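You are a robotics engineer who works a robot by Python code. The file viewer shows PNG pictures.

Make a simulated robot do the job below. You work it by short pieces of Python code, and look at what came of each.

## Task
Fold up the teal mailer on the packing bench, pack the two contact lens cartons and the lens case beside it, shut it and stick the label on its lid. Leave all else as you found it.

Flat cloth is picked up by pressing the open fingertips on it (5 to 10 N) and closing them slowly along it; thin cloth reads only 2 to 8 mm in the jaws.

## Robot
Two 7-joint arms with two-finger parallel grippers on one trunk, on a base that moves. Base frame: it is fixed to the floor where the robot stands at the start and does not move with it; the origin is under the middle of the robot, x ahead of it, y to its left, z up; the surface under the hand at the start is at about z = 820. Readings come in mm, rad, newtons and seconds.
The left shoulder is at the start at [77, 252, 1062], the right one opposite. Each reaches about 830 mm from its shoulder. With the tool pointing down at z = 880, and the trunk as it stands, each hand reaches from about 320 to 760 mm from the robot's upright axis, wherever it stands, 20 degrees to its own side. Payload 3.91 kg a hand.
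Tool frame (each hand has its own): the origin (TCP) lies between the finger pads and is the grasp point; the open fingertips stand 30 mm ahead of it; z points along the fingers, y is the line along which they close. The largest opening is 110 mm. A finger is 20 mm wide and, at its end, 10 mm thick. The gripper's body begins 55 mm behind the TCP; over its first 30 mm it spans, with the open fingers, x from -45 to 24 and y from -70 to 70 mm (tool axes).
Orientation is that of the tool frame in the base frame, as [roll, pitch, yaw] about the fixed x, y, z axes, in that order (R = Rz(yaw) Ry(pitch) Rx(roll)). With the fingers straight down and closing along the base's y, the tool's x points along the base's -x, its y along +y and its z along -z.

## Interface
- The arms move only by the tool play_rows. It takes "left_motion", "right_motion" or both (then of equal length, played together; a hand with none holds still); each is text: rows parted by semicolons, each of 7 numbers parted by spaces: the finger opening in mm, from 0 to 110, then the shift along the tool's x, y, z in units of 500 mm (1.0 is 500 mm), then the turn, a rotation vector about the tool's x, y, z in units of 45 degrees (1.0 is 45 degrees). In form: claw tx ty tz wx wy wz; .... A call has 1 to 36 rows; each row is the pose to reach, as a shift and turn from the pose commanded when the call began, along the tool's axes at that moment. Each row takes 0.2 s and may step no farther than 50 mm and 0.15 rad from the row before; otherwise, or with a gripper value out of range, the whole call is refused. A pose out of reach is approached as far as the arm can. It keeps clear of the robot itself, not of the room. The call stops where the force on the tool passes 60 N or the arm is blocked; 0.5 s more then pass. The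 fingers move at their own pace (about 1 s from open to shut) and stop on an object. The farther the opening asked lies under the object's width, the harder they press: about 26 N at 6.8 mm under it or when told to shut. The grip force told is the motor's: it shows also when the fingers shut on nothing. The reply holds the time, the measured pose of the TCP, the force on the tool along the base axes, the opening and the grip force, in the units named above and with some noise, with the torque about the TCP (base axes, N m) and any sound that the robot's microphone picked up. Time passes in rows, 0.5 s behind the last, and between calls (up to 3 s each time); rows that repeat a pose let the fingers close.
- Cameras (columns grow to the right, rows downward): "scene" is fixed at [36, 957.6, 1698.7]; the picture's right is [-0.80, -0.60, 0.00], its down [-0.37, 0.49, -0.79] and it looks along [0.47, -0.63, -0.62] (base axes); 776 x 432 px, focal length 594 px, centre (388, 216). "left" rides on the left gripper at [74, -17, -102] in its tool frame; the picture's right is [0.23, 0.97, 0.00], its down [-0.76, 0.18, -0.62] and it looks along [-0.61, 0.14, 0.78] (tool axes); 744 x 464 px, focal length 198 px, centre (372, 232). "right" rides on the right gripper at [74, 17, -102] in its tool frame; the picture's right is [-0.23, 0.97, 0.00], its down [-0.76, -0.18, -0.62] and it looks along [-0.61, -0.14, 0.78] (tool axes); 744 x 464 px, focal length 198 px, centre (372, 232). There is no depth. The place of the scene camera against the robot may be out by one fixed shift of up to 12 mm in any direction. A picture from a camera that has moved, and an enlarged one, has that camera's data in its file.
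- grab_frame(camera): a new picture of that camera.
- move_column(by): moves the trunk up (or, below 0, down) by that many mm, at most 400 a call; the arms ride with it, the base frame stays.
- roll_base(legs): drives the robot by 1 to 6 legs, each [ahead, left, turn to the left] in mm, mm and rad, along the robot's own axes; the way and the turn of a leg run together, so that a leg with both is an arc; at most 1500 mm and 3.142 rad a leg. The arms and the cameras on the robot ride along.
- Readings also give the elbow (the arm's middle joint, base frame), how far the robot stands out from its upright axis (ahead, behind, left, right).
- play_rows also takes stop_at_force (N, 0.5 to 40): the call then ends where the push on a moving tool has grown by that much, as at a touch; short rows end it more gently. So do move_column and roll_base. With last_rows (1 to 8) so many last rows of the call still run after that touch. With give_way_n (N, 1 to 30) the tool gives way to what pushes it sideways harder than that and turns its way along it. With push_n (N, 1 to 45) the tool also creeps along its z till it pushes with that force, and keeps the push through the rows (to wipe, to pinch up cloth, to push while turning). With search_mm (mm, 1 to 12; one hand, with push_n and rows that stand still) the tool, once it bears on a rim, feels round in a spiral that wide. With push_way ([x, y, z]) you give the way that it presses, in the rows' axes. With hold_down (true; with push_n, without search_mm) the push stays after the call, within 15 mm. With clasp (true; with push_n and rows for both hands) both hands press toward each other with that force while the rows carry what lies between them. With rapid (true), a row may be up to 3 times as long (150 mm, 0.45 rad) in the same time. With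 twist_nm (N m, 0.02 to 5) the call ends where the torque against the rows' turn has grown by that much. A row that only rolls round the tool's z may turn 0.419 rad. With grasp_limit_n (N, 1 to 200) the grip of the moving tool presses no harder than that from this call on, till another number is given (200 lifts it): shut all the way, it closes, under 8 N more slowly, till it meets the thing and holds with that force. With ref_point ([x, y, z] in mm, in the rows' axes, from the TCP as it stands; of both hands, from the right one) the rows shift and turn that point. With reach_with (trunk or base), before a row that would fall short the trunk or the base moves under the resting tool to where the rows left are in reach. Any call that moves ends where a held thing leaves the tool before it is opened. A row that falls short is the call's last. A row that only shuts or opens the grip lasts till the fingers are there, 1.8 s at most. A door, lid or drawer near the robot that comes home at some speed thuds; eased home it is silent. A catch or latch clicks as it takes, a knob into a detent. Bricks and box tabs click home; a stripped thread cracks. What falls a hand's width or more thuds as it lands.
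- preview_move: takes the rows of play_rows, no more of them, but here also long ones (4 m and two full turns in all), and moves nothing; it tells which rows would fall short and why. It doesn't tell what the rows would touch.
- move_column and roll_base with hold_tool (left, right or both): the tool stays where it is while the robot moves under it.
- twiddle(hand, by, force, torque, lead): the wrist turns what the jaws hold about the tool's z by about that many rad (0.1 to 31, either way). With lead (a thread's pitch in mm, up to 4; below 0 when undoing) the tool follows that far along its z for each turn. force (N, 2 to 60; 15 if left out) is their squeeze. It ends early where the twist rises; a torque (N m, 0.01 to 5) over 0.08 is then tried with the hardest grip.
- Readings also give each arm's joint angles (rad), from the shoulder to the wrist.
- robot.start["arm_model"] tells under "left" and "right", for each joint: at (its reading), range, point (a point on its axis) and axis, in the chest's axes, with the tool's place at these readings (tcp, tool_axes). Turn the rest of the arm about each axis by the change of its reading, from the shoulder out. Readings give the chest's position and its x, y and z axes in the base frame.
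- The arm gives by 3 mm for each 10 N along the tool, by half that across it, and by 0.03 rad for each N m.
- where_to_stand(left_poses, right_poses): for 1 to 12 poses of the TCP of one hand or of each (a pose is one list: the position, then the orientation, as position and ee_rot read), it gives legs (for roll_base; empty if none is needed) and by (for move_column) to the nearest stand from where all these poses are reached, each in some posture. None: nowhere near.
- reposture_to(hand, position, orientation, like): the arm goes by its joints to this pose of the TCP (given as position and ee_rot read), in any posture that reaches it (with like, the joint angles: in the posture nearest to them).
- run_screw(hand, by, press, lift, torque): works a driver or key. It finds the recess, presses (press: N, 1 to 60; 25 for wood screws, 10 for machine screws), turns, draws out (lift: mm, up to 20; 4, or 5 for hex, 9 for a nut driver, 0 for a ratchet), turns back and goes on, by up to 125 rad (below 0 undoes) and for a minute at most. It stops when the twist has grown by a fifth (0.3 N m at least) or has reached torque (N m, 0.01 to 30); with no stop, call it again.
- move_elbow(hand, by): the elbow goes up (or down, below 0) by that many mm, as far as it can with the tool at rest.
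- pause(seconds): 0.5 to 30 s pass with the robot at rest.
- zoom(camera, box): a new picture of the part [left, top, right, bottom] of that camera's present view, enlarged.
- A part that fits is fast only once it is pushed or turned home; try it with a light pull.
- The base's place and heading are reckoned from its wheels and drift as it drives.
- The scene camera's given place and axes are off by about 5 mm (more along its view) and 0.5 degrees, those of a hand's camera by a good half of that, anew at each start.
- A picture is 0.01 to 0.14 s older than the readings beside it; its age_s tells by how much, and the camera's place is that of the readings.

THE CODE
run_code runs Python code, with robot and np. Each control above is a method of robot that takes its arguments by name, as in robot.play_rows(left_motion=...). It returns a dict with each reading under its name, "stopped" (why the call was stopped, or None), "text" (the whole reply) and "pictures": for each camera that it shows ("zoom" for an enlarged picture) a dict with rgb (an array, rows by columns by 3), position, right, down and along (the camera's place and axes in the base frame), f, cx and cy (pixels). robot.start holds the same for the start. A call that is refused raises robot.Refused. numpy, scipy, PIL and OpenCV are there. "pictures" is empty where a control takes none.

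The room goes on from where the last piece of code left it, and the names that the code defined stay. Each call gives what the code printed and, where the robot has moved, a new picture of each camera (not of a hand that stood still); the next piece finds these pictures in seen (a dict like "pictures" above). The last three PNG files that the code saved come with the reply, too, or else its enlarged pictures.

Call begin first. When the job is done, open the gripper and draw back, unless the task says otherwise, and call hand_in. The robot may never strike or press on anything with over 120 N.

Request:
begin()

```text
The code runs in /workdir/runs/start0.
time: 0.0
left_position: [388.4, 364.0, 962.3]
left_ee_rot: [3.14, 0.001, -3.141]
left_force: [-0.1, -0.3, -1.2]
left_ft_torque: [-0.03, -0.02, 0.0]
left_opening: 110.0
left_finger_force: 0.1
left_joint angles: [1.583, 1.246, -0.621, 2.203, 1.686, -2.011, 0.901]
left_elbow: [193.2, 559.4, 1019.1]
right_position: [481.7, -12.7, 986.3]
right_ee_rot: [3.141, -0.001, 3.14]
right_force: [0.4, -0.8, 0.8]
right_ft_torque: [-0.04, -0.03, -0.04]
right_opening: 110.3
right_finger_force: 0.1
right_joint angles: [2.049, 0.176, -1.121, 1.628, 1.506, -2.011, 1.419]
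right_elbow: [413.5, -283.5, 1047.4]
trunk travel left (down, up): [-325.0, 189.0]
robot x, y, heading: [4.5, -1.9, -0.002]
stands out: [528.0, 311.0, 639.0, 352.0]
chest position: [60.5, 0.9, 1073.3]
chest axes: [[0.8457, 0.0, -0.5337], [0.0, 1.0, 0.0], [0.5337, 0.0, 0.8457]]
at 0 s; pictures: scene, right, left
```

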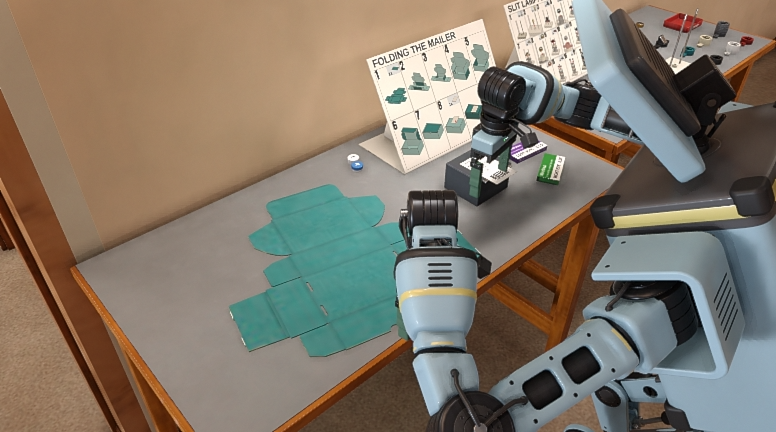

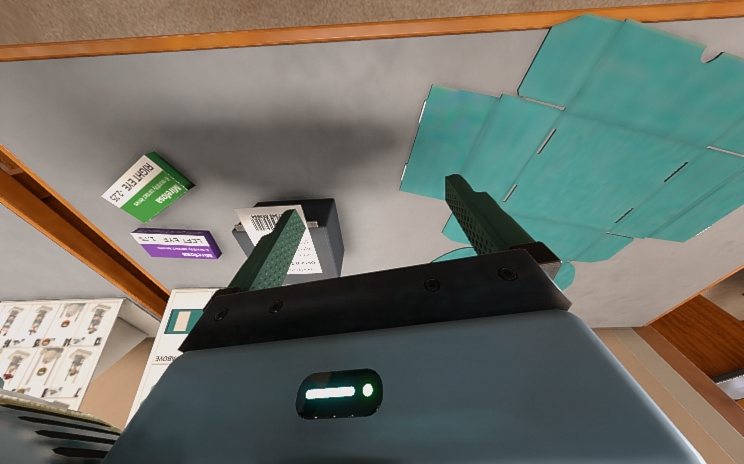

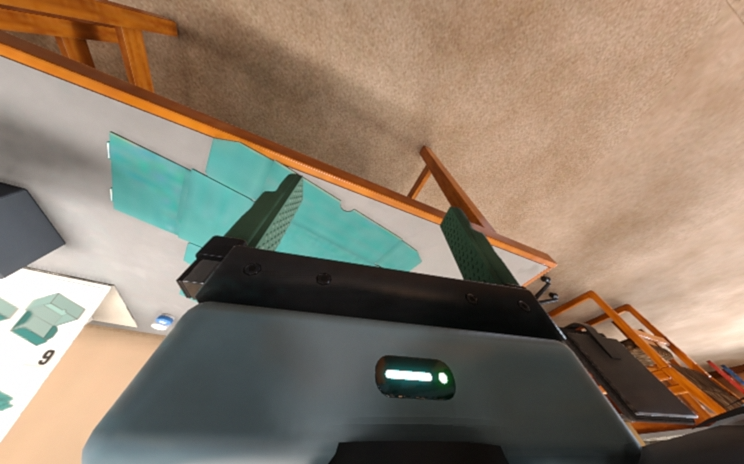

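```python
from PIL import Image
import os
def save(p,name):
    Image.fromarray(np.asarray(p['rgb']).astype('uint8')).save(name)
r=robot.zoom(camera='scene',box=[360,10,510,180]); save(r['pictures']['zoom'],'a.png'); print(r['text'])
r=robot.zoom(camera='scene',box=[215,170,435,370]); save(r['pictures']['zoom'],'b.png')
r=robot.zoom(camera='scene',box=[430,100,590,220]); save(r['pictures']['zoom'],'c.png')
print(robot.start.keys())
print(robot.start['arm_model'])
for k,v in robot.start['pictures'].items():
    print(k,{a:b for a,b in v.items() if a!='rgb'})
```

```text
2.54 times; it has an f, cx and cy of its own
dict_keys(['stopped', 'text', 'time', 'left_position', 'left_ee_rot', 'left_force', 'left_ft_torque', 'left_opening', 'left_finger_force', 'left_joint angles', 'left_elbow', 'right_position', 'right_ee_rot', 'right_force', 'right_ft_torque', 'right_opening', 'right_finger_force', 'right_joint angles', 'right_elbow', 'trunk travel left (down, up)', 'robot x, y, heading', 'stands out', 'chest position', 'chest axes', 'pictures', 'arm_model'])
{'left': {'at': [1.58354, 1.24564, -0.62151, 2.20191, 1.68581, -2.0101, 0.90042], 'range': [[-1.15192, 2.96706], [-0.40143, 2.56563], [-2.56563, 2.56563], [0.03491, 2.51327], [-2.86234, 2.86234], [-2.00713, 2.00713], [-3.00197, 3.00197]], 'point': [[20.0, 182.0, 0.0], [20.0, 252.0, 0.0], [51.9, 346.6, 0.4], [142.5, 561.8, 26.0], [184.3, 511.7, 105.4], [236.2, 363.6, 243.2], [265.6, 363.6, 196.7]], 'axis': [[0.0, -1.0, 0.0], [-0.0128, 0.0, 0.9999], [-0.3194, -0.9476, -0.0041], [0.7778, -0.2597, -0.5723], [-0.2486, 0.7092, -0.6597], [-0.6628, -0.6212, -0.4181], [-0.5336, 0.0, 0.8457]], 'slides': [False, False, False, False, False, False, False], 'tcp': [337.6, 363.6, 82.5], 'tool_axes': [[-0.8457, 0.0, -0.5336], [0.0, 1.0, 0.0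], [0.5336, 0.0, -0.8457]]}, 'right': {'at': [2.04884, 0.17593, -1.11998, 1.62769, 1.5057, -2.00992, 1.41948], 'range': [[-1.15192, 2.96706], [-0.40143, 2.56563], [-2.56563, 2.56563], [0.03491, 2.51327], [-2.86234, 2.86234], [-2.00713, 2.00713], [-3.00197, 3.00197]], 'point': [[20.0, -182.0, 0.0], [20.0, -252.0, 0.0], [107.3, -269.5, 45.2], [309.1, -283.7, 164.5], [324.3, -199.5, 221.4], [301.3, -12.6, 311.9], [330.7, -12.6, 265.3]], 'axis': [[0.0, -1.0, 0.0], [0.4601, 0.0, -0.8879], [0.8741, -0.1751, 0.453], [-0.4819, -0.429, 0.764], [-0.1102, 0.8947, 0.4329], [0.8361, -0.152, 0.5271], [0.5332, -0.0003, -0.846]], 'slides': [False, False, False, False, False, False, False], 'tcp': [402.6, -12.6, 151.1], 'tool_axes': [[-0.846, 0.0013, -0.5332], [0.0012, 1.0, 0.0004], [0.5332, -0.0003, -0.846]]}}
scene {'position': array([  36. ,  957.6, 1698.7]), 'right': array([-0.797 , -0.6039,  0.    ]), 'down': array([-0.3742,  0.4938, -0.785 ]), 'along': array([ 0.4741, -0.6256, -0.6195]), 'f': 593.5, 'cx': 388.0, 'cy': 216.0, 'age_s': 0.09}
right {'position': array([ 406.8,    3.5, 1087.9]), 'right': array([0.2287, 0.9735, 0.    ]), 'down': array([ 0.7619, -0.179 ,  0.6225]), 'along': array([ 0.606 , -0.1424, -0.7826]), 'f': 198.0, 'cx': 372.0, 'cy': 232.0, 'age_s': 0.093}
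left {'position': array([ 314.2,  346.4, 1065.4]), 'right': array([-0.2275,  0.9738,  0.0017]), 'down': array([0.7625, 0.1771, 0.6224]), 'along': array([ 0.6058,  0.1429, -0.7827]), 'f': 198.0, 'cx': 372.0, 'cy': 232.0, 'age_s': 0.105}
at 0 s; pictures: a.png, b.png, c.png
```

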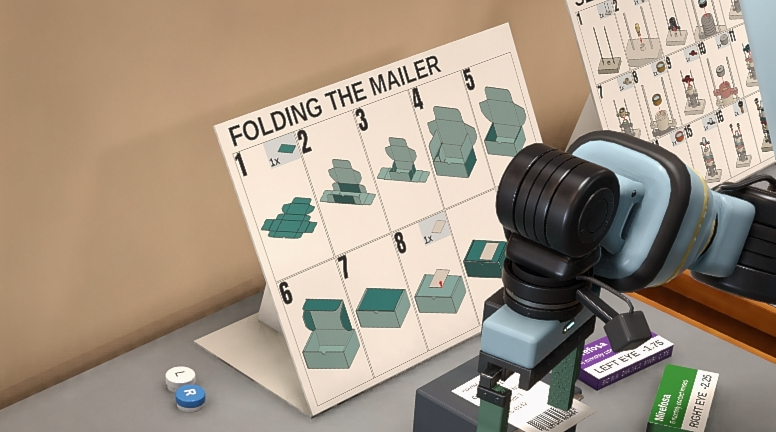

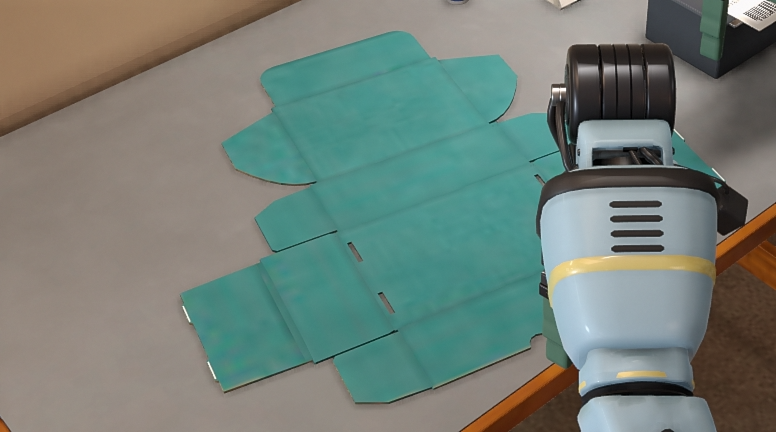

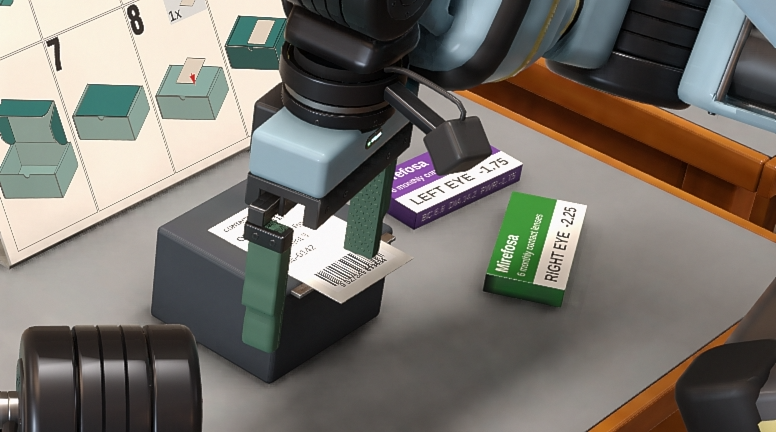

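```python
r=robot.zoom(camera='scene',box=[368,45,458,115]); save(r['pictures']['zoom'],'a.png'); print(r['text'])
r=robot.zoom(camera='scene',box=[430,25,500,90]); save(r['pictures']['zoom'],'b.png')
r=robot.zoom(camera='scene',box=[385,90,485,165]); save(r['pictures']['zoom'],'c.png')
```

```text
6.17 times; it has an f, cx and cy of its own
at 0 s; pictures: a.png, b.png, c.png
```

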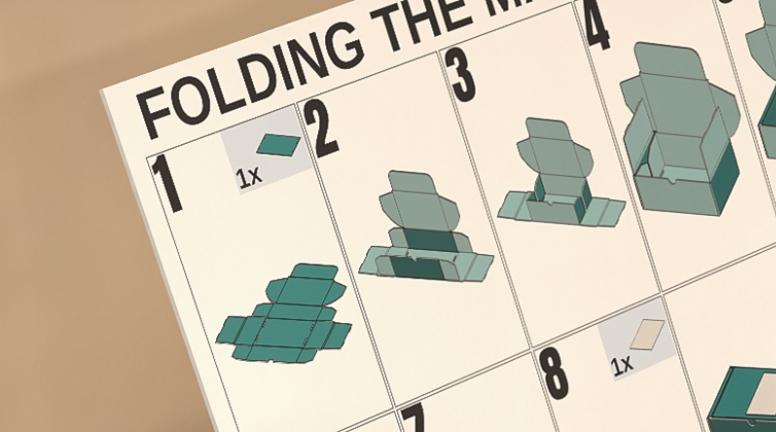

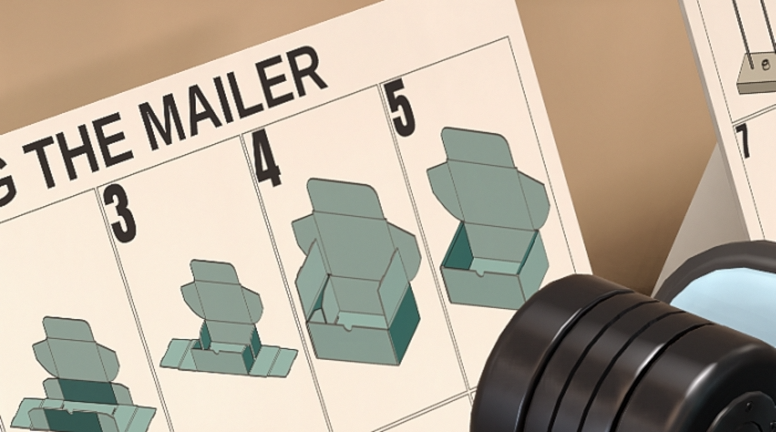

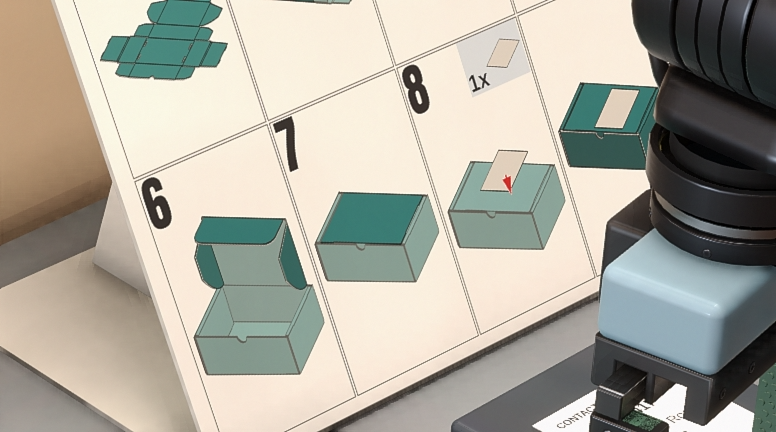

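```python
import cv2, time
from scipy.spatial.transform import Rotation as Rot, Slerp
from PIL import ImageDraw
np.set_printoptions(precision=1,suppress=True,linewidth=150)
def proj(p,X):
    X=np.asarray(X,float)-np.asarray(p['position'])
    z=X@np.asarray(p['along'])
    return np.stack([p['cx']+p['f']*(X@np.asarray(p['right']))/z, p['cy']+p['f']*(X@np.asarray(p['down']))/z],-1),z
def ray(p,u,v):
    d=np.asarray(p['along'])+np.asarray(p['right'])*(u-p['cx'])/p['f']+np.asarray(p['down'])*(v-p['cy'])/p['f']
    return np.asarray(p['position'],float),d/np.linalg.norm(d)
def unproj(p,u,v,z=820):
    o,d=ray(p,u,v); return o+d*(z-o[2])/d[2]
def tri(obs):
    A=np.zeros((3,3));b=np.zeros(3)
    for p,u,v in obs:
        o,d=ray(p,u,v);M=np.eye(3)-np.outer(d,d);A+=M;b+=M@o
    X=np.linalg.solve(A,b)
    return X,[float(np.linalg.norm(np.cross(X-ray(p,u,v)[0],ray(p,u,v)[1]))) for p,u,v in obs]
def ortho(p,x0,x1,y0,y1,z=820,s=1.5,name=None,grid=50):
    # picture: up = +x, left = +y
    H=int((x1-x0)*s);W=int((y1-y0)*s)
    xs=x1-(np.arange(H)+.5)/s; ys=y1-(np.arange(W)+.5)/s
    X=np.stack([np.repeat(xs[:,None],W,1),np.repeat(ys[None],H,0),np.full((H,W),z)],-1)
    uv,zz=proj(p,X); uv[zz<=0]=-10
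    im=cv2.remap(np.asarray(p['rgb']).astype('uint8'),(uv[...,0]-.5).astype('float32'),(uv[...,1]-.5).astype('float32'),cv2.INTER_CUBIC)
    I=Image.fromarray(im);d=ImageDraw.Draw(I,'RGBA')
    if grid:
        for x in range(int(np.ceil(x0/grid))*grid,int(x1),grid):
            d.line([(0,(x1-x)*s),(W,(x1-x)*s)],fill=(255,255,0,70));d.text((2,(x1-x)*s),str(x),fill=(255,0,0,255))
        for y in range(int(np.ceil(y0/grid))*grid,int(y1),grid):
            d.line([((y1-y)*s,0),((y1-y)*s,H)],fill=(255,255,0,70));d.text(((y1-y)*s+2,2),str(y),fill=(255,0,0,255))
    if name: I.save(name)
    return I
P0=robot.start['pictures']
ortho(P0['scene'],300,1000,-350,750,s=1.1,name='a.png')
ortho(P0['right'],300,1000,-350,750,s=1.1,name='b.png')
```

```text
at 0 s; pictures: a.png, b.png
```

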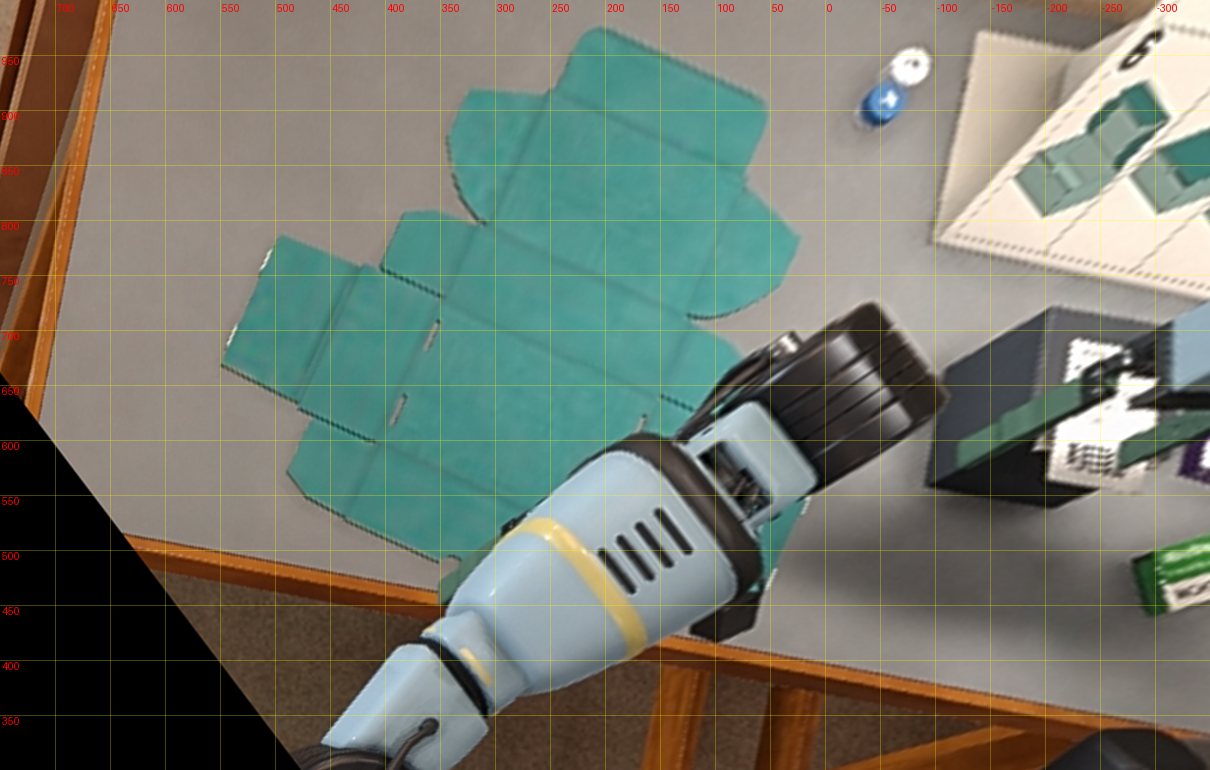

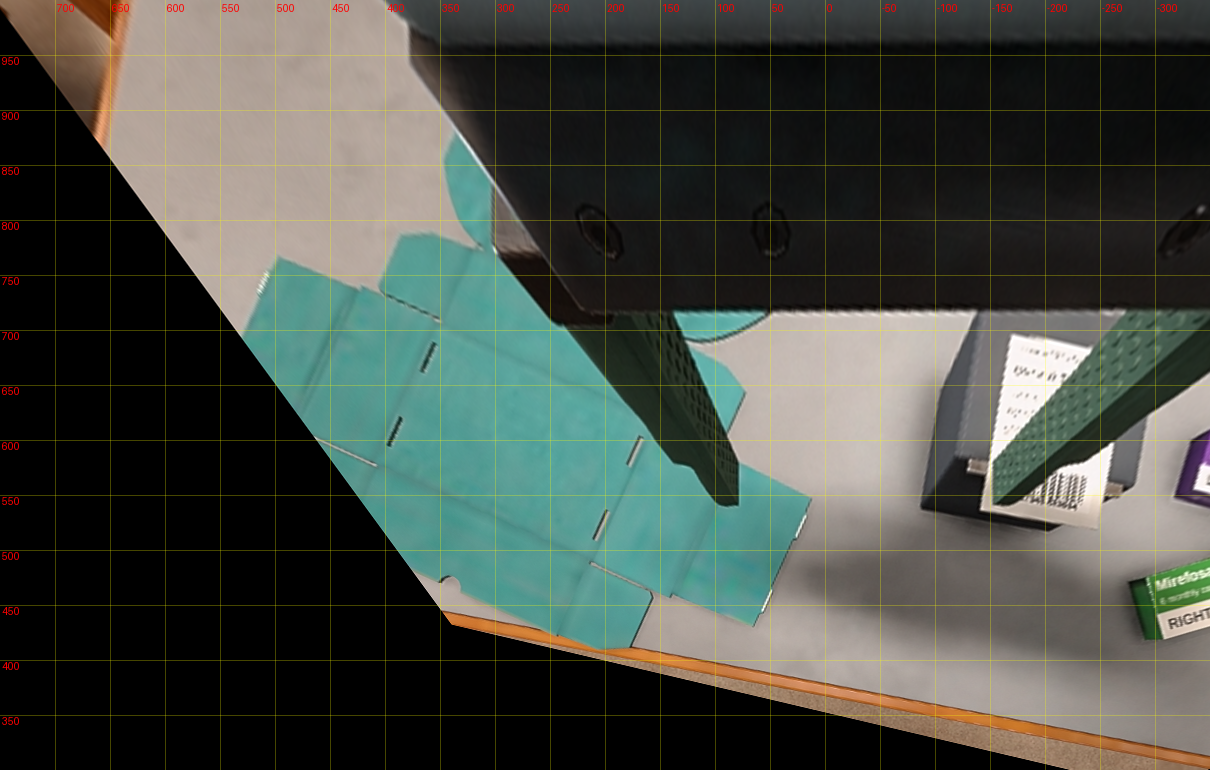

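```python
S=dict(robot.start)
def Rrpy(r): return Rot.from_euler('xyz',r).as_matrix()
def rpy(R): return list(Rot.from_matrix(R).as_euler('xyz'))
def Rz(d): return Rot.from_euler('z',d,degrees=True).as_matrix()
def Rx(d): return Rot.from_euler('x',d,degrees=True).as_matrix()
def Ry(d): return Rot.from_euler('y',d,degrees=True).as_matrix()
DOWN=np.diag([-1.,1,-1])
cmd={}; grip={'left':110,'right':110}
def meas(h): return np.array(S[h+'_position'],float),Rrpy(S[h+'_ee_rot'])
def sync(h=None):
    for k in ([h] if h else ['left','right']): cmd[k]=meas(k)
sync()
def upd(r):
    for k,v in r.items():
        if k!='pictures': S[k]=v
    return r
def ang(A,B): return float(np.linalg.norm(Rot.from_matrix(A.T@B).as_rotvec()))
def brief(r,hs=('left','right')):
    s='t=%.0f stop=%s'%(r.get('time',0),r.get('stopped'))
    for h in hs:
        s+='\n  %s p=%s F=%s open=%.1f gf=%.1f'%(h,np.array(r[h+'_position']),np.array(r[h+'_force']),r[h+'_opening'],r[h+'_finger_force'])
        if h in cmd: s+=' dp=%s da=%.1f'%(np.array(r[h+'_position'])-cmd[h][0],np.degrees(ang(Rrpy(r[h+'_ee_rot']),cmd[h][1])))
    known=('time','left_','right_','trunk travel','robot x','stands out','chest ')
    for l in r['text'].split('\n'):
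        if l.strip() and not l.startswith(known): s+='\n  >> '+l
    print(s)
def rows(h,poses,base=None):
    p0,R0=base or cmd[h]; out=[]
    for p,R,g in poses:
        t=R0.T@(np.asarray(p,float)-p0)/500; w=Rot.from_matrix(R0.T@R).as_rotvec()/(np.pi/4)
        out.append('%.2f %.5f %.5f %.5f %.5f %.5f %.5f'%(g,*t,*w))
    return '; '.join(out)
def nsteps(a,b,step,astep): return max(1,int(np.ceil(max(np.linalg.norm(np.asarray(b[0])-a[0])/step,ang(a[1],b[1])/astep)-1e-6)))
def interp(a,b,n,g):
    rv=Rot.from_matrix(a[1].T@b[1]).as_rotvec()
    return [(a[0]+(np.asarray(b[0],float)-a[0])*i/n,a[1]@Rot.from_rotvec(rv*i/n).as_matrix(),g) for i in range(1,n+1)]
def play(L=None,R=None,quiet=False,**kw):
    d={k:list(v) for k,v in (('left',L),('right',R)) if v}
    n=max(len(v) for v in d.values())
    for k in d: d[k]+= [d[k][-1]]*(n-len(d[k]))
    for i in range(0,n,36):
        a={k+'_motion':rows(k,v[i:i+36]) for k,v in d.items()}
        r=upd(robot.play_rows(**a,**kw))
        for k,v in d.items():
            p,Rr,g=v[i:i+36][-1]; cmd[k]=(np.array(p,float),Rr); grip[k]=g
        if r['stopped']:
            for k in d: sync(k)
            break
    if not quiet or r['stopped']: brief(r,list(d))
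    return r
def path(h,way,step=35,astep=0.12,start=None):
    a=start or cmd[h]; out=[]; g=grip[h]
    for w in way:
        p=a[0] if w[0] is None else np.array(w[0],float); R=a[1] if len(w)<2 or w[1] is None else w[1]
        if len(w)>2 and w[2] is not None: g=w[2]
        out+=interp(a,(p,R),nsteps(a,(p,R),step,astep),g); a=(p,R)
    return out
def go(h,p=None,R=None,g=None,step=35,astep=0.12,hold=0,**kw):
    P=path(h,[(p,R,g)],step,astep); P+=[P[-1]]*hold
    return play(**{h[0].upper():P},**kw)
def prev(h,way):
    P=[(w[0],w[1],50) for w in way]
    r=robot.preview_move(**{h+'_motion':rows(h,P)}); print(r['text']); return r
def frame(c): return robot.grab_frame(camera=c)['pictures'][c]
def zoom(c,box): return robot.zoom(camera=c,box=[int(b) for b in box])['pictures']['zoom']
r=play(L=path('left',[([388,420,1100],DOWN),([420,520,1130],Rz(-24)@DOWN)]),R=path('right',[([480,-12,1130],DOWN),([480,150,1130],Rz(-0)@DOWN)]))
print(r['text'])
```

```text
t=2 stop=None
  left p=[ 388.4  417.7 1093.1] F=[-0.1  0.   0.4] open=110.0 gf=0.0 dp=[ -31.6 -102.3  -36.9] da=24.0
  right p=[ 480.7  -11.9 1127.1] F=[ 0.5 -0.8 -0.2] open=110.3 gf=0.0 dp=[   0.7 -161.9   -2.9] da=0.2
  >> left hand out of reach, approached as far as the arm can: row 5 (row 5: joint 1, 6 at its end (1 is at the shoulder); short by 7.0 mm and 0.0 rad)
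  >> left joints allow a turn about the tool's z of: [3.665, -2.269]
  >> right joints allow a turn about the tool's z of: [1.92, -4.189]
time: 1.7
left_position: [388.4, 417.7, 1093.1]
left_ee_rot: [-3.141, 0.0, -3.141]
left_force: [-0.1, 0.0, 0.4]
left_ft_torque: [0.03, -0.01, 0.02]
left_opening: 110.0
left_finger_force: 0.0
left_joint angles: [2.946, 1.309, -1.792, 1.918, 1.981, -2.021, 0.681]
left_elbow: [159.6, 568.4, 1140.0]
left hand out of reach, approached as far as the arm can: row 5 (row 5: joint 1, 6 at its end (1 is at the shoulder); short by 7.0 mm and 0.0 rad)
right_position: [480.7, -11.9, 1127.1]
right_ee_rot: [3.141, -0.002, 3.14]
right_force: [0.5, -0.8, -0.2]
right_ft_torque: [0.0, -0.03, -0.01]
right_opening: 110.3
right_finger_force: 0.0
right_joint angles: [2.59, 0.175, -1.401, 1.361, 1.977, -1.89, 1.292]
right_elbow: [375.6, -281.7, 1211.7]
left joints allow a turn about the tool's z of: [3.665, -2.269]
right joints allow a turn about the tool's z of: [1.92, -4.189]
trunk travel left (down, up): [-325.0, 189.0]
robot x, y, heading: [4.5, -1.9, -0.002]
stands out: [526.0, 312.0, 635.0, 350.0]
chest position: [59.6, -0.8, 1069.9]
chest axes: [[0.8445, 0.0, -0.5355], [0.0, 1.0, -0.0001], [0.5355, 0.0001, 0.8445]]
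at 2 s; pictures: scene, right, left
```

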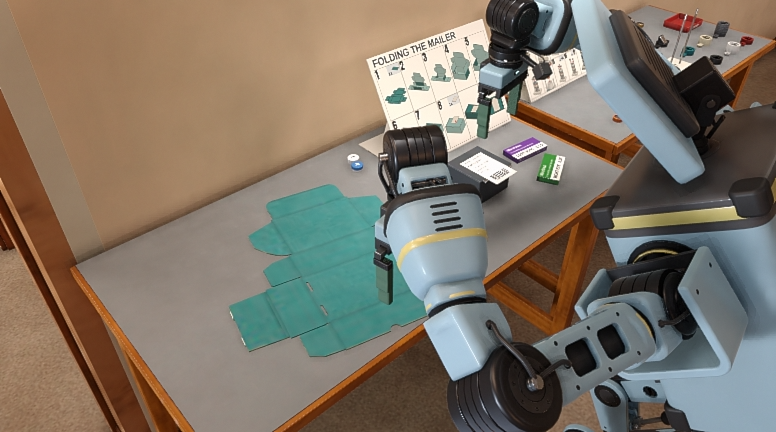

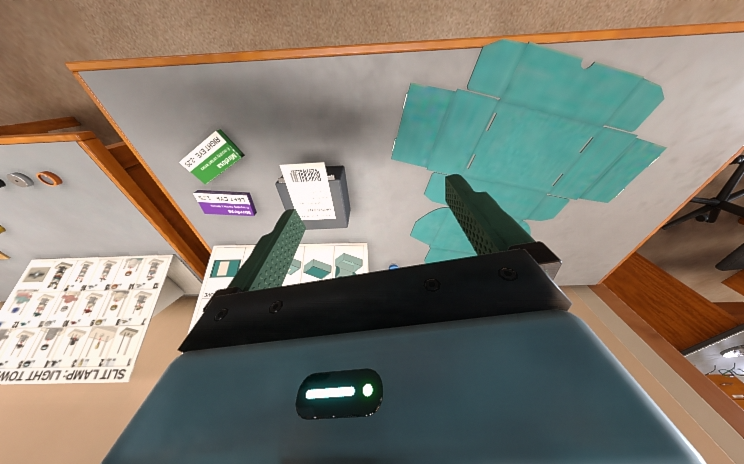

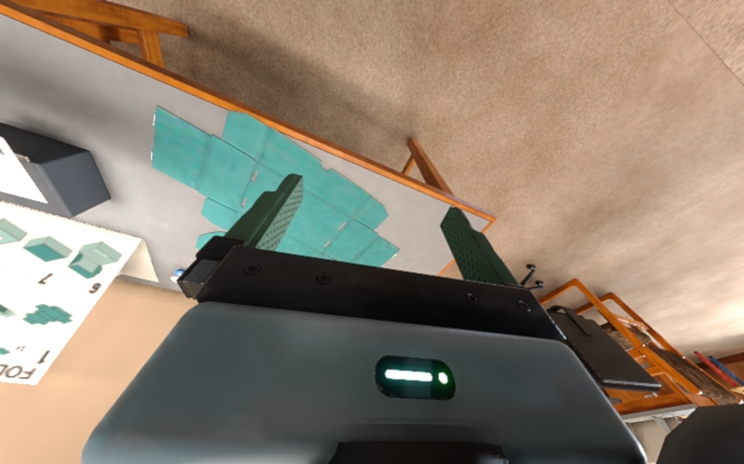

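```python
def play(L=None,R=None,quiet=False,**kw):
    d={k:list(v) for k,v in (('left',L),('right',R)) if v}
    n=max(len(v) for v in d.values())
    for k in d: d[k]+= [d[k][-1]]*(n-len(d[k]))
    for i in range(0,n,36):
        a={k+'_motion':rows(k,v[i:i+36]) for k,v in d.items()}
        r=upd(robot.play_rows(**a,**kw))
        for k,v in d.items():
            p,Rr,g=v[i:i+36][-1]; cmd[k]=(np.array(p,float),Rr); grip[k]=g
        r['bad']=bool(r['stopped']) or 'out of reach' in r['text'] or 'short by' in r['text']
        if r['bad']:
            brief(r,list(d))
            for k in d: sync(k)
            return r
    if not quiet: brief(r,list(d))
    return r
def brief(r,hs=('left','right')):
    s='t=%.0f stop=%s'%(r.get('time',0),r.get('stopped'))
    for h in hs:
        s+='\n  %s p=%s F=%s open=%.1f gf=%.1f'%(h,np.array(r[h+'_position']),np.array(r[h+'_force']),r[h+'_opening'],r[h+'_finger_force'])
        if h in cmd: s+=' dp=%s da=%.1f'%(np.array(r[h+'_position'])-cmd[h][0],np.degrees(ang(Rrpy(r[h+'_ee_rot']),cmd[h][1])))
    known=('time','left_','right_','trunk travel','robot x','stands out','chest ','left joints allow','right joints allow')
    for l in r['text'].split('\n'):
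        if l.strip() and not l.startswith(known): s+='\n  >> '+l
    print(s)
sync()
z1=zoom('right',[380,30,680,230]); save(z1,'a.png')
ortho(z1,380,900,-20,580,s=1.8,name='b.png')
z2=zoom('left',[140,95,420,280]); 
ortho(z2,380,900,-20,580,s=1.8,name='c.png')
```

```text
at 2 s; pictures: a.png, b.png, c.png
```

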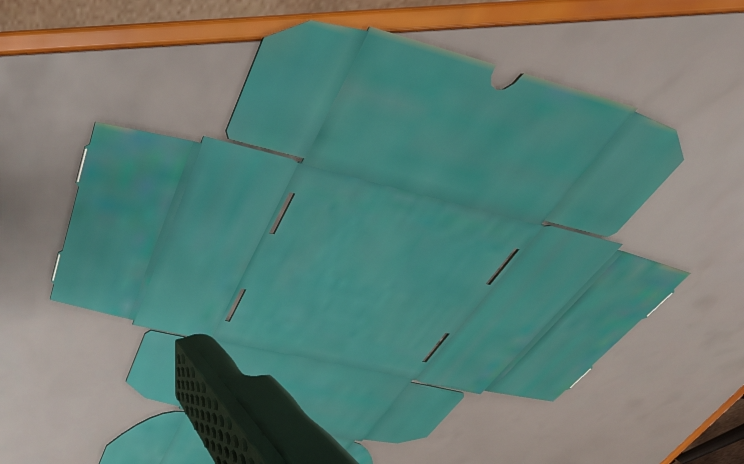

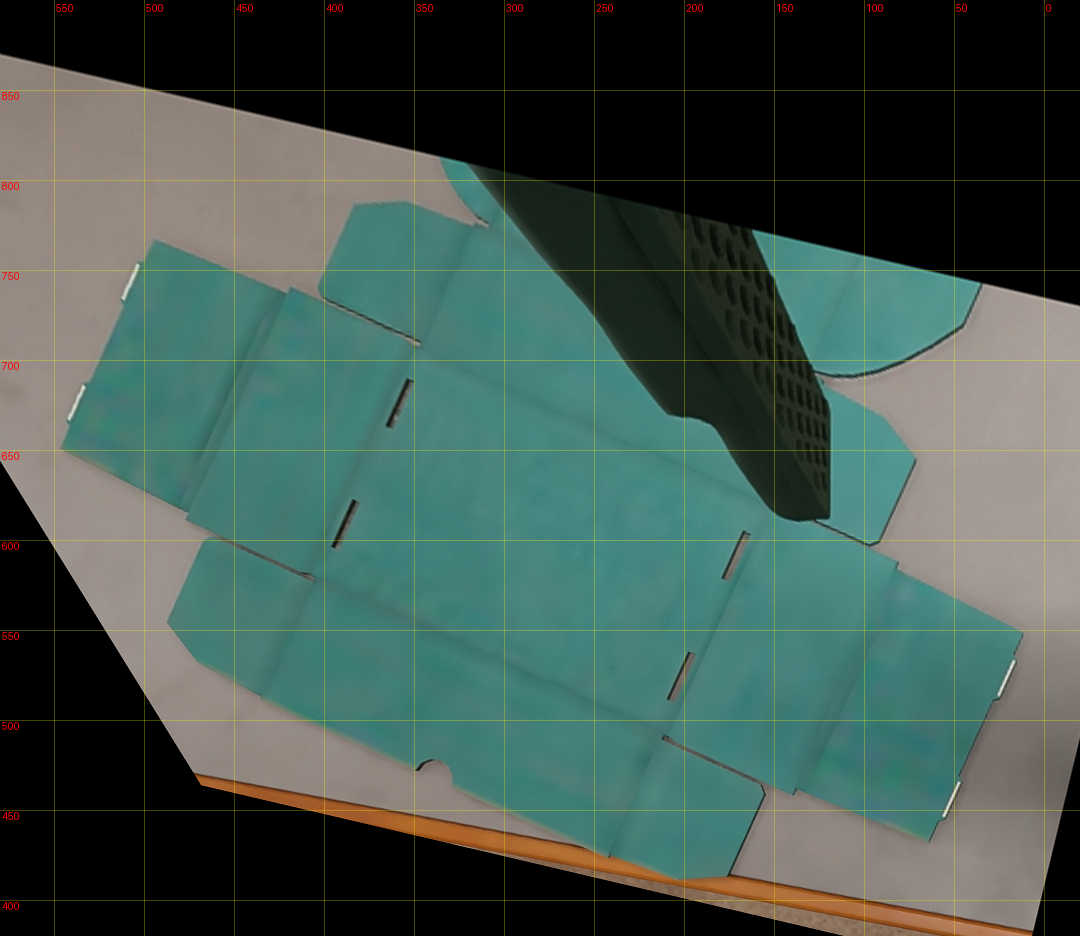

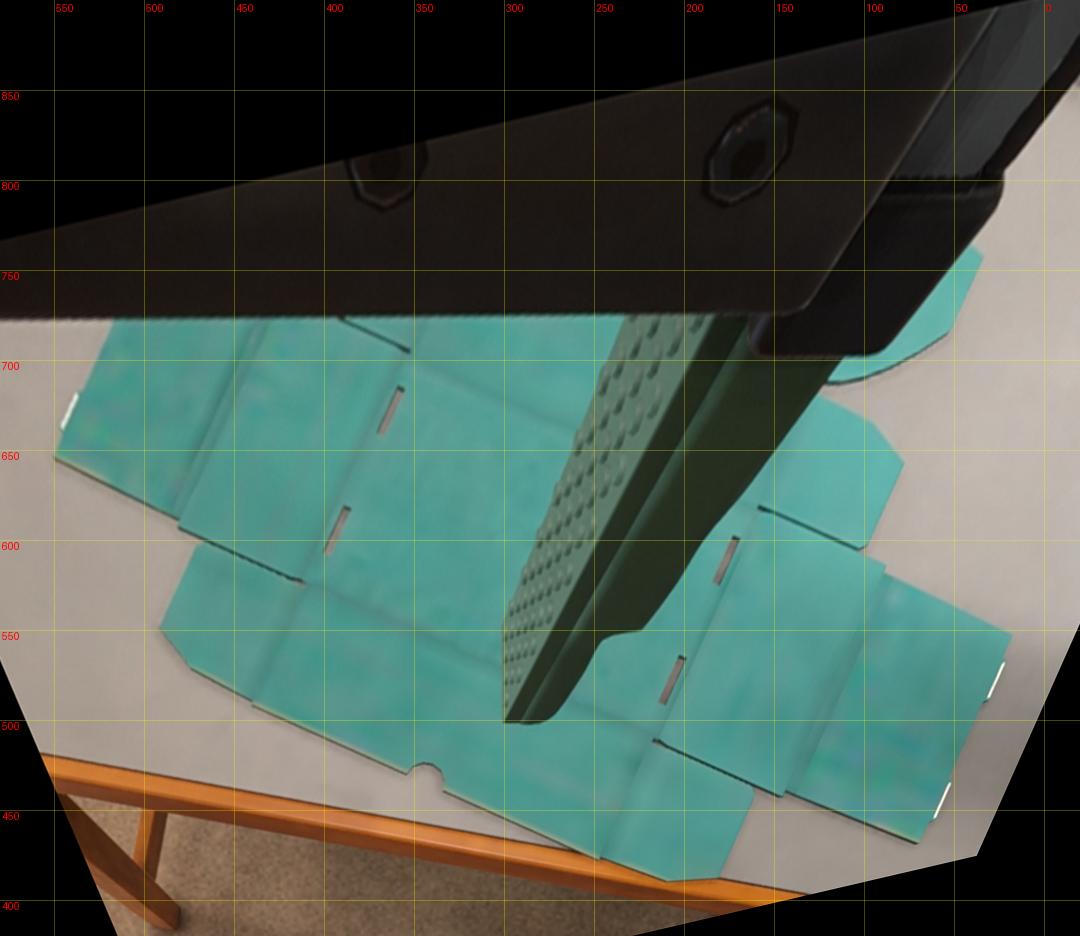

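```python
AM=robot.start['arm_model']
def chest(): return np.array(S['chest position'],float),np.array(S['chest axes'],float).T
def fk(h,q,ch=None,full=False):
    m=AM[h]; R=np.eye(3); t=np.zeros(3); pts=[]; axs=[]
    for i in range(7):
        a=np.array(m['axis'][i],float); a/=np.linalg.norm(a); p=np.array(m['point'][i],float)
        pts.append(R@p+t); axs.append(R@a)
        Ri=Rot.from_rotvec(a*(q[i]-m['at'][i])).as_matrix()
        t=t+R@(p-Ri@p); R=R@Ri
    cp,cR=ch or chest()
    P=cR@(R@np.array(m['tcp'])+t)+cp; RR=cR@R@np.array(m['tool_axes']).T
    if full: return P,RR,[cR@x+cp for x in pts],[cR@x for x in axs]
    return P,RR
for h in ('left','right'):
    P,RR,pts,axs=fk(h,S[h+'_joint angles'],full=True); print(P,S[h+'_position']); print(np.round(RR,2)); print(np.array(pts))
r=upd(robot.move_column(by=60)); sync(); brief(r); print(r['chest position'],r['chest axes'],r['trunk travel left (down, up)'])
a=np.radians(-10.9)
r=upd(robot.roll_base(legs=[[0,0,a],[0,340,0]])); sync(); print(r['text'])
```

```text
[ 388.2  415.5 1092.1] [388.4, 417.7, 1093.1]
[[-1.  0. -0.]
 [ 0.  1. -0.]
 [ 0. -0. -1.]]
[[  76.5  181.2 1059.2]
 [  76.5  251.2 1059.2]
 [  94.3  347.6 1077.9]
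 [ 160.1  565.1 1137.5]
 [ 242.2  534.1 1191. ]
 [ 388.3  415.9 1282.1]
 [ 388.3  415.8 1227.1]]
[ 479.3  -12.6 1126.9] [480.7, -11.9, 1127.1]
[[-1.  0. -0.]
 [ 0.  1. -0.]
 [ 0. -0. -1.]]
[[  76.5 -182.8 1059.2]
 [  76.5 -252.8 1059.2]
 [ 164.9 -270.2 1102.3]
 [ 373.4 -281.6 1209.8]
 [ 424.6 -203.1 1251.7]
 [ 479.5  -12.3 1316.9]
 [ 479.5  -12.4 1261.8]]
t=3 stop=None
  left p=[ 391.1  416.9 1152.9] F=[-0.2  1.   0.2] open=110.0 gf=0.0 dp=[0. 0. 0.] da=0.0
  right p=[ 479.7  -11.5 1187.9] F=[-0.2  0.   0.6] open=110.3 gf=0.1 dp=[0. 0. 0.] da=0.0
[49.5, -0.5, 1127.6] [[0.88, -0.0001, -0.475], [0.0, 1.0, -0.0002], [0.475, 0.0001, 0.88]] [-385.0, 129.0]
time: 7.6
left_position: [529.8, 664.1, 1155.7]
left_ee_rot: [-3.141, -0.001, 2.944]
left_force: [-1.0, -0.2, 0.0]
left_ft_torque: [-0.02, -0.01, 0.01]
left_opening: 110.0
left_finger_force: 0.1
left_joint angles: [2.852, 1.285, -1.78, 1.878, 1.969, -2.016, 0.663]
left_elbow: [331.5, 850.9, 1199.8]
right_position: [532.0, 226.2, 1189.3]
right_ee_rot: [-3.137, 0.002, 2.942]
right_force: [-0.9, 0.1, -0.4]
right_ft_torque: [-0.01, 0.0, 0.01]
right_opening: 110.3
right_finger_force: 0.1
right_joint angles: [2.41, 0.131, -1.23, 1.312, 1.829, -2.018, 1.3]
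right_elbow: [383.4, -6.7, 1239.5]
trunk travel left (down, up): [-383.0, 132.0]
robot x, y, heading: [65.5, 329.9, -0.2]
stands out: [525.0, 297.0, 632.0, 341.0]
chest position: [114.9, 321.7, 1128.3]
chest axes: [[0.8627, -0.174, -0.4748], [0.1974, 0.9803, -0.0004], [0.4655, -0.0934, 0.8801]]
at 8 s; pictures: scene, right, left
```

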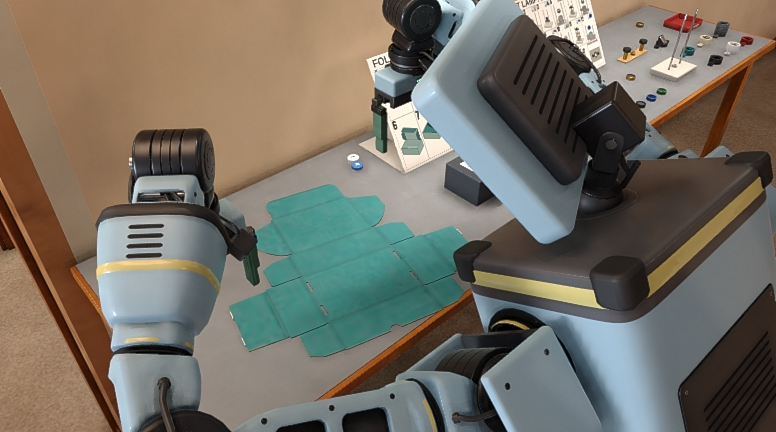

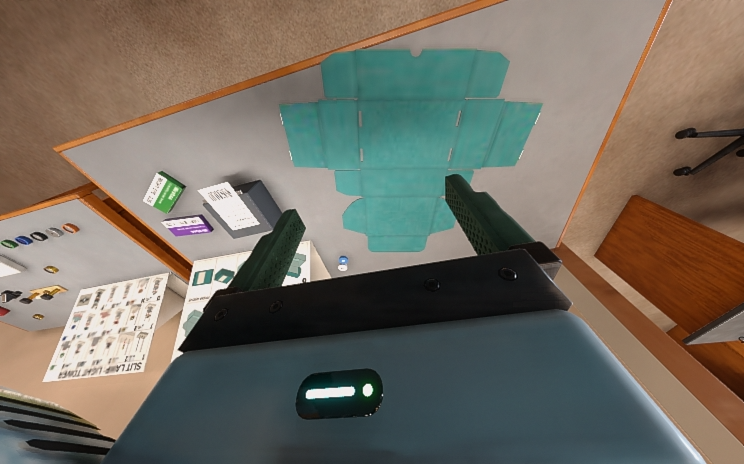

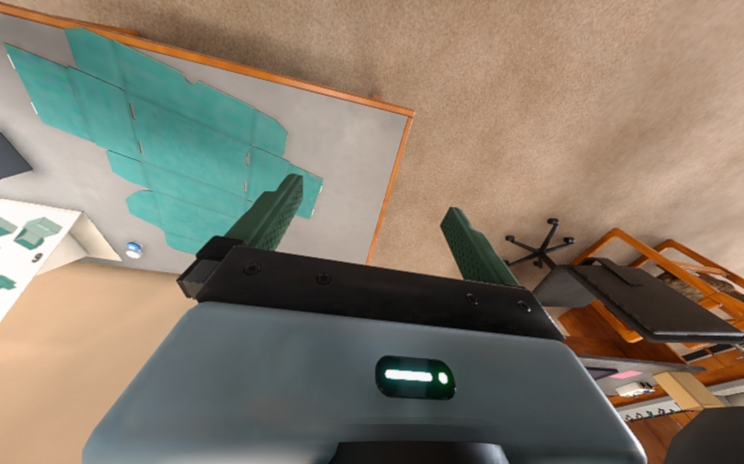

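```python
WO=np.array([65.5,329.9,0.]); WR=Rz(np.degrees(-0.2))
def toW(p): return WR.T@(np.asarray(p,float)-WO)
def toB(p): return WR@np.asarray(p,float)+WO
def meas(h): return toW(S[h+'_position']),WR.T@Rrpy(S[h+'_ee_rot'])
def force(h): return WR.T@np.array(S[h+'_force'],float)
def chest(): return toW(S['chest position']),WR.T@np.array(S['chest axes'],float).T
def picW(p):
    q=dict(p); q['position']=toW(p['position'])
    for k in ('right','down','along'): q[k]=WR.T@np.asarray(p[k],float)
    return q
def frame(c): return picW(robot.grab_frame(camera=c)['pictures'][c])
def zoom(c,box): return picW(robot.zoom(camera=c,box=[int(b) for b in box])['pictures']['zoom'])
def brief(r,hs=('left','right')):
    s='t=%.0f stop=%s'%(r.get('time',0),r.get('stopped'))
    for h in hs:
        p,R=meas(h)
        s+='\n  %s p=%s F=%s open=%.1f gf=%.1f'%(h,p,force(h),r[h+'_opening'],r[h+'_finger_force'])
        if h in cmd: s+=' dp=%s da=%.1f'%(p-cmd[h][0],np.degrees(ang(R,cmd[h][1])))
    known=('time','left_','right_','trunk travel','robot x','stands out','chest ','left joints allow','right joints allow')
    for l in r['text'].split('\n'):
        if l.strip() and not l.startswith(known): s+='\n  >> '+l
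    print(s)
def repo(h,p,R,like=None):
    kw={} if like is None else {'like':[float(x) for x in like]}
    r=upd(robot.reposture_to(hand=h,position=[float(x) for x in toB(p)],orientation=[float(x) for x in rpy(WR@R)],**kw)); sync(h); brief(r,[h]); return r
sync()
z1=zoom('right',[260,30,560,270]); save(z1,'a.png')
ortho(z1,340,920,-340,300,s=1.7,name='b.png',z=821)
fr=frame('right'); ortho(fr,300,1100,-950,520,s=0.9,name='c.png',grid=100)
```

```text
at 8 s; pictures: a.png, b.png, c.png
```

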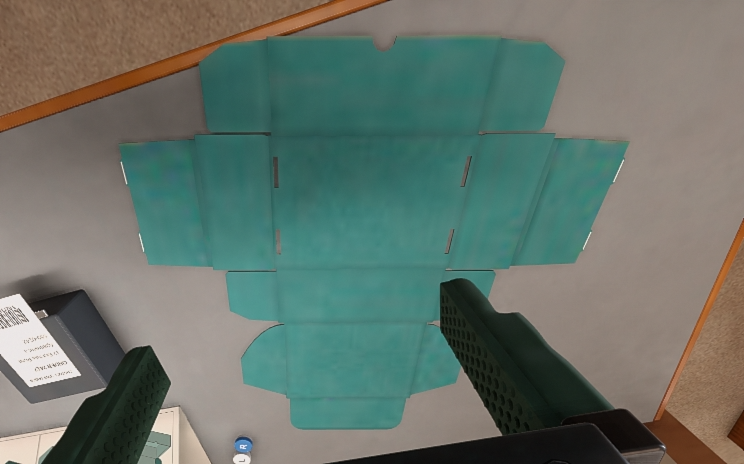

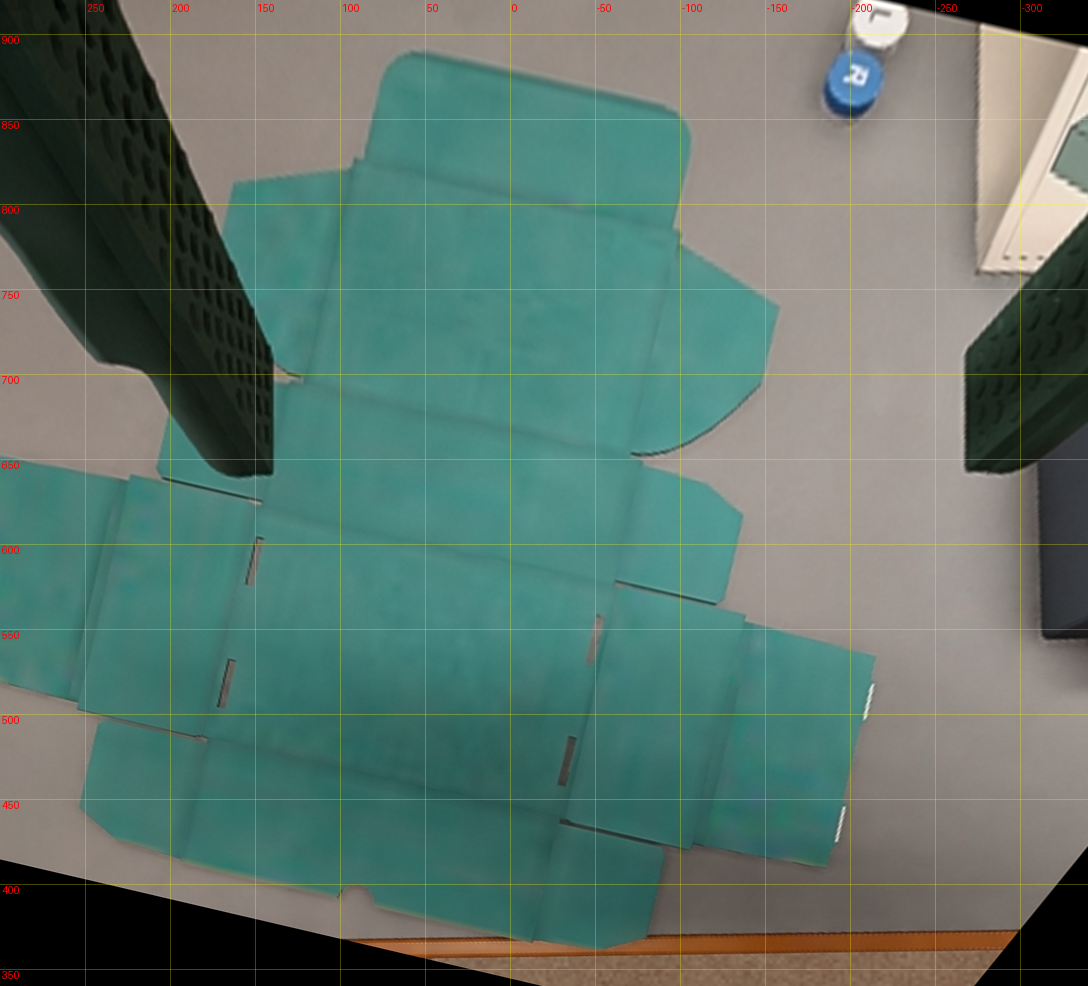

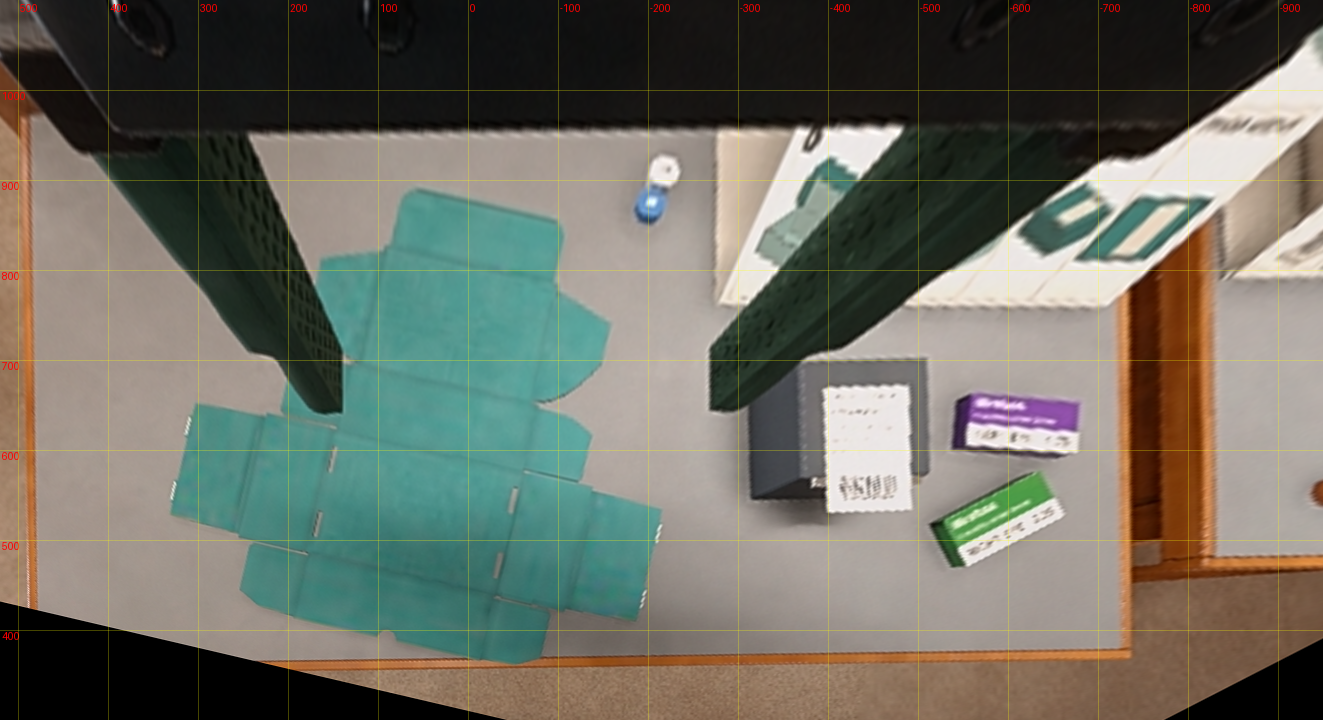

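```python
def orthoF(p,O,R,x0,x1,y0,y1,s=1.5,name=None,grid=50,alpha=70):
    H=int((x1-x0)*s);W=int((y1-y0)*s)
    xs=x1-(np.arange(H)+.5)/s; ys=y1-(np.arange(W)+.5)/s
    X=np.stack([np.repeat(xs[:,None],W,1),np.repeat(ys[None],H,0),np.zeros((H,W))],-1)@np.asarray(R).T+np.asarray(O,float)
    uv,zz=proj(p,X); uv[zz<=0]=-10
    im=cv2.remap(np.asarray(p['rgb']).astype('uint8'),(uv[...,0]-.5).astype('float32'),(uv[...,1]-.5).astype('float32'),cv2.INTER_CUBIC)
    I=Image.fromarray(im);d=ImageDraw.Draw(I,'RGBA')
    if grid:
        for x in range(int(np.ceil(x0/grid))*grid,int(x1),grid):
            d.line([(0,(x1-x)*s),(W,(x1-x)*s)],fill=(255,255,0,alpha));d.text((2,(x1-x)*s),str(x),fill=(255,0,0,255))
        for y in range(int(np.ceil(y0/grid))*grid,int(y1),grid):
            d.line([((y1-y)*s,0),((y1-y)*s,H)],fill=(255,255,0,alpha));d.text(((y1-y)*s+2,2),str(y),fill=(255,0,0,255))
    if name: I.save(name)
    return I
BO=np.array([531.8,58.8,821.]); BR=Rz(-13.1)
orthoF(z1,BO,BR,-170,380,-290,290,s=2,name='a.png',grid=20,alpha=40)
z3=zoom('right',[270,90,370,170]); 
orthoF(z3,BO,BR,-100,100,-280,-80,s=5,name='b.png',grid=10,alpha=30)
z4=zoom('scene',[220,290,340,370]); save(z4,'c.png')
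```

```text
at 8 s; pictures: a.png, b.png, c.png
```

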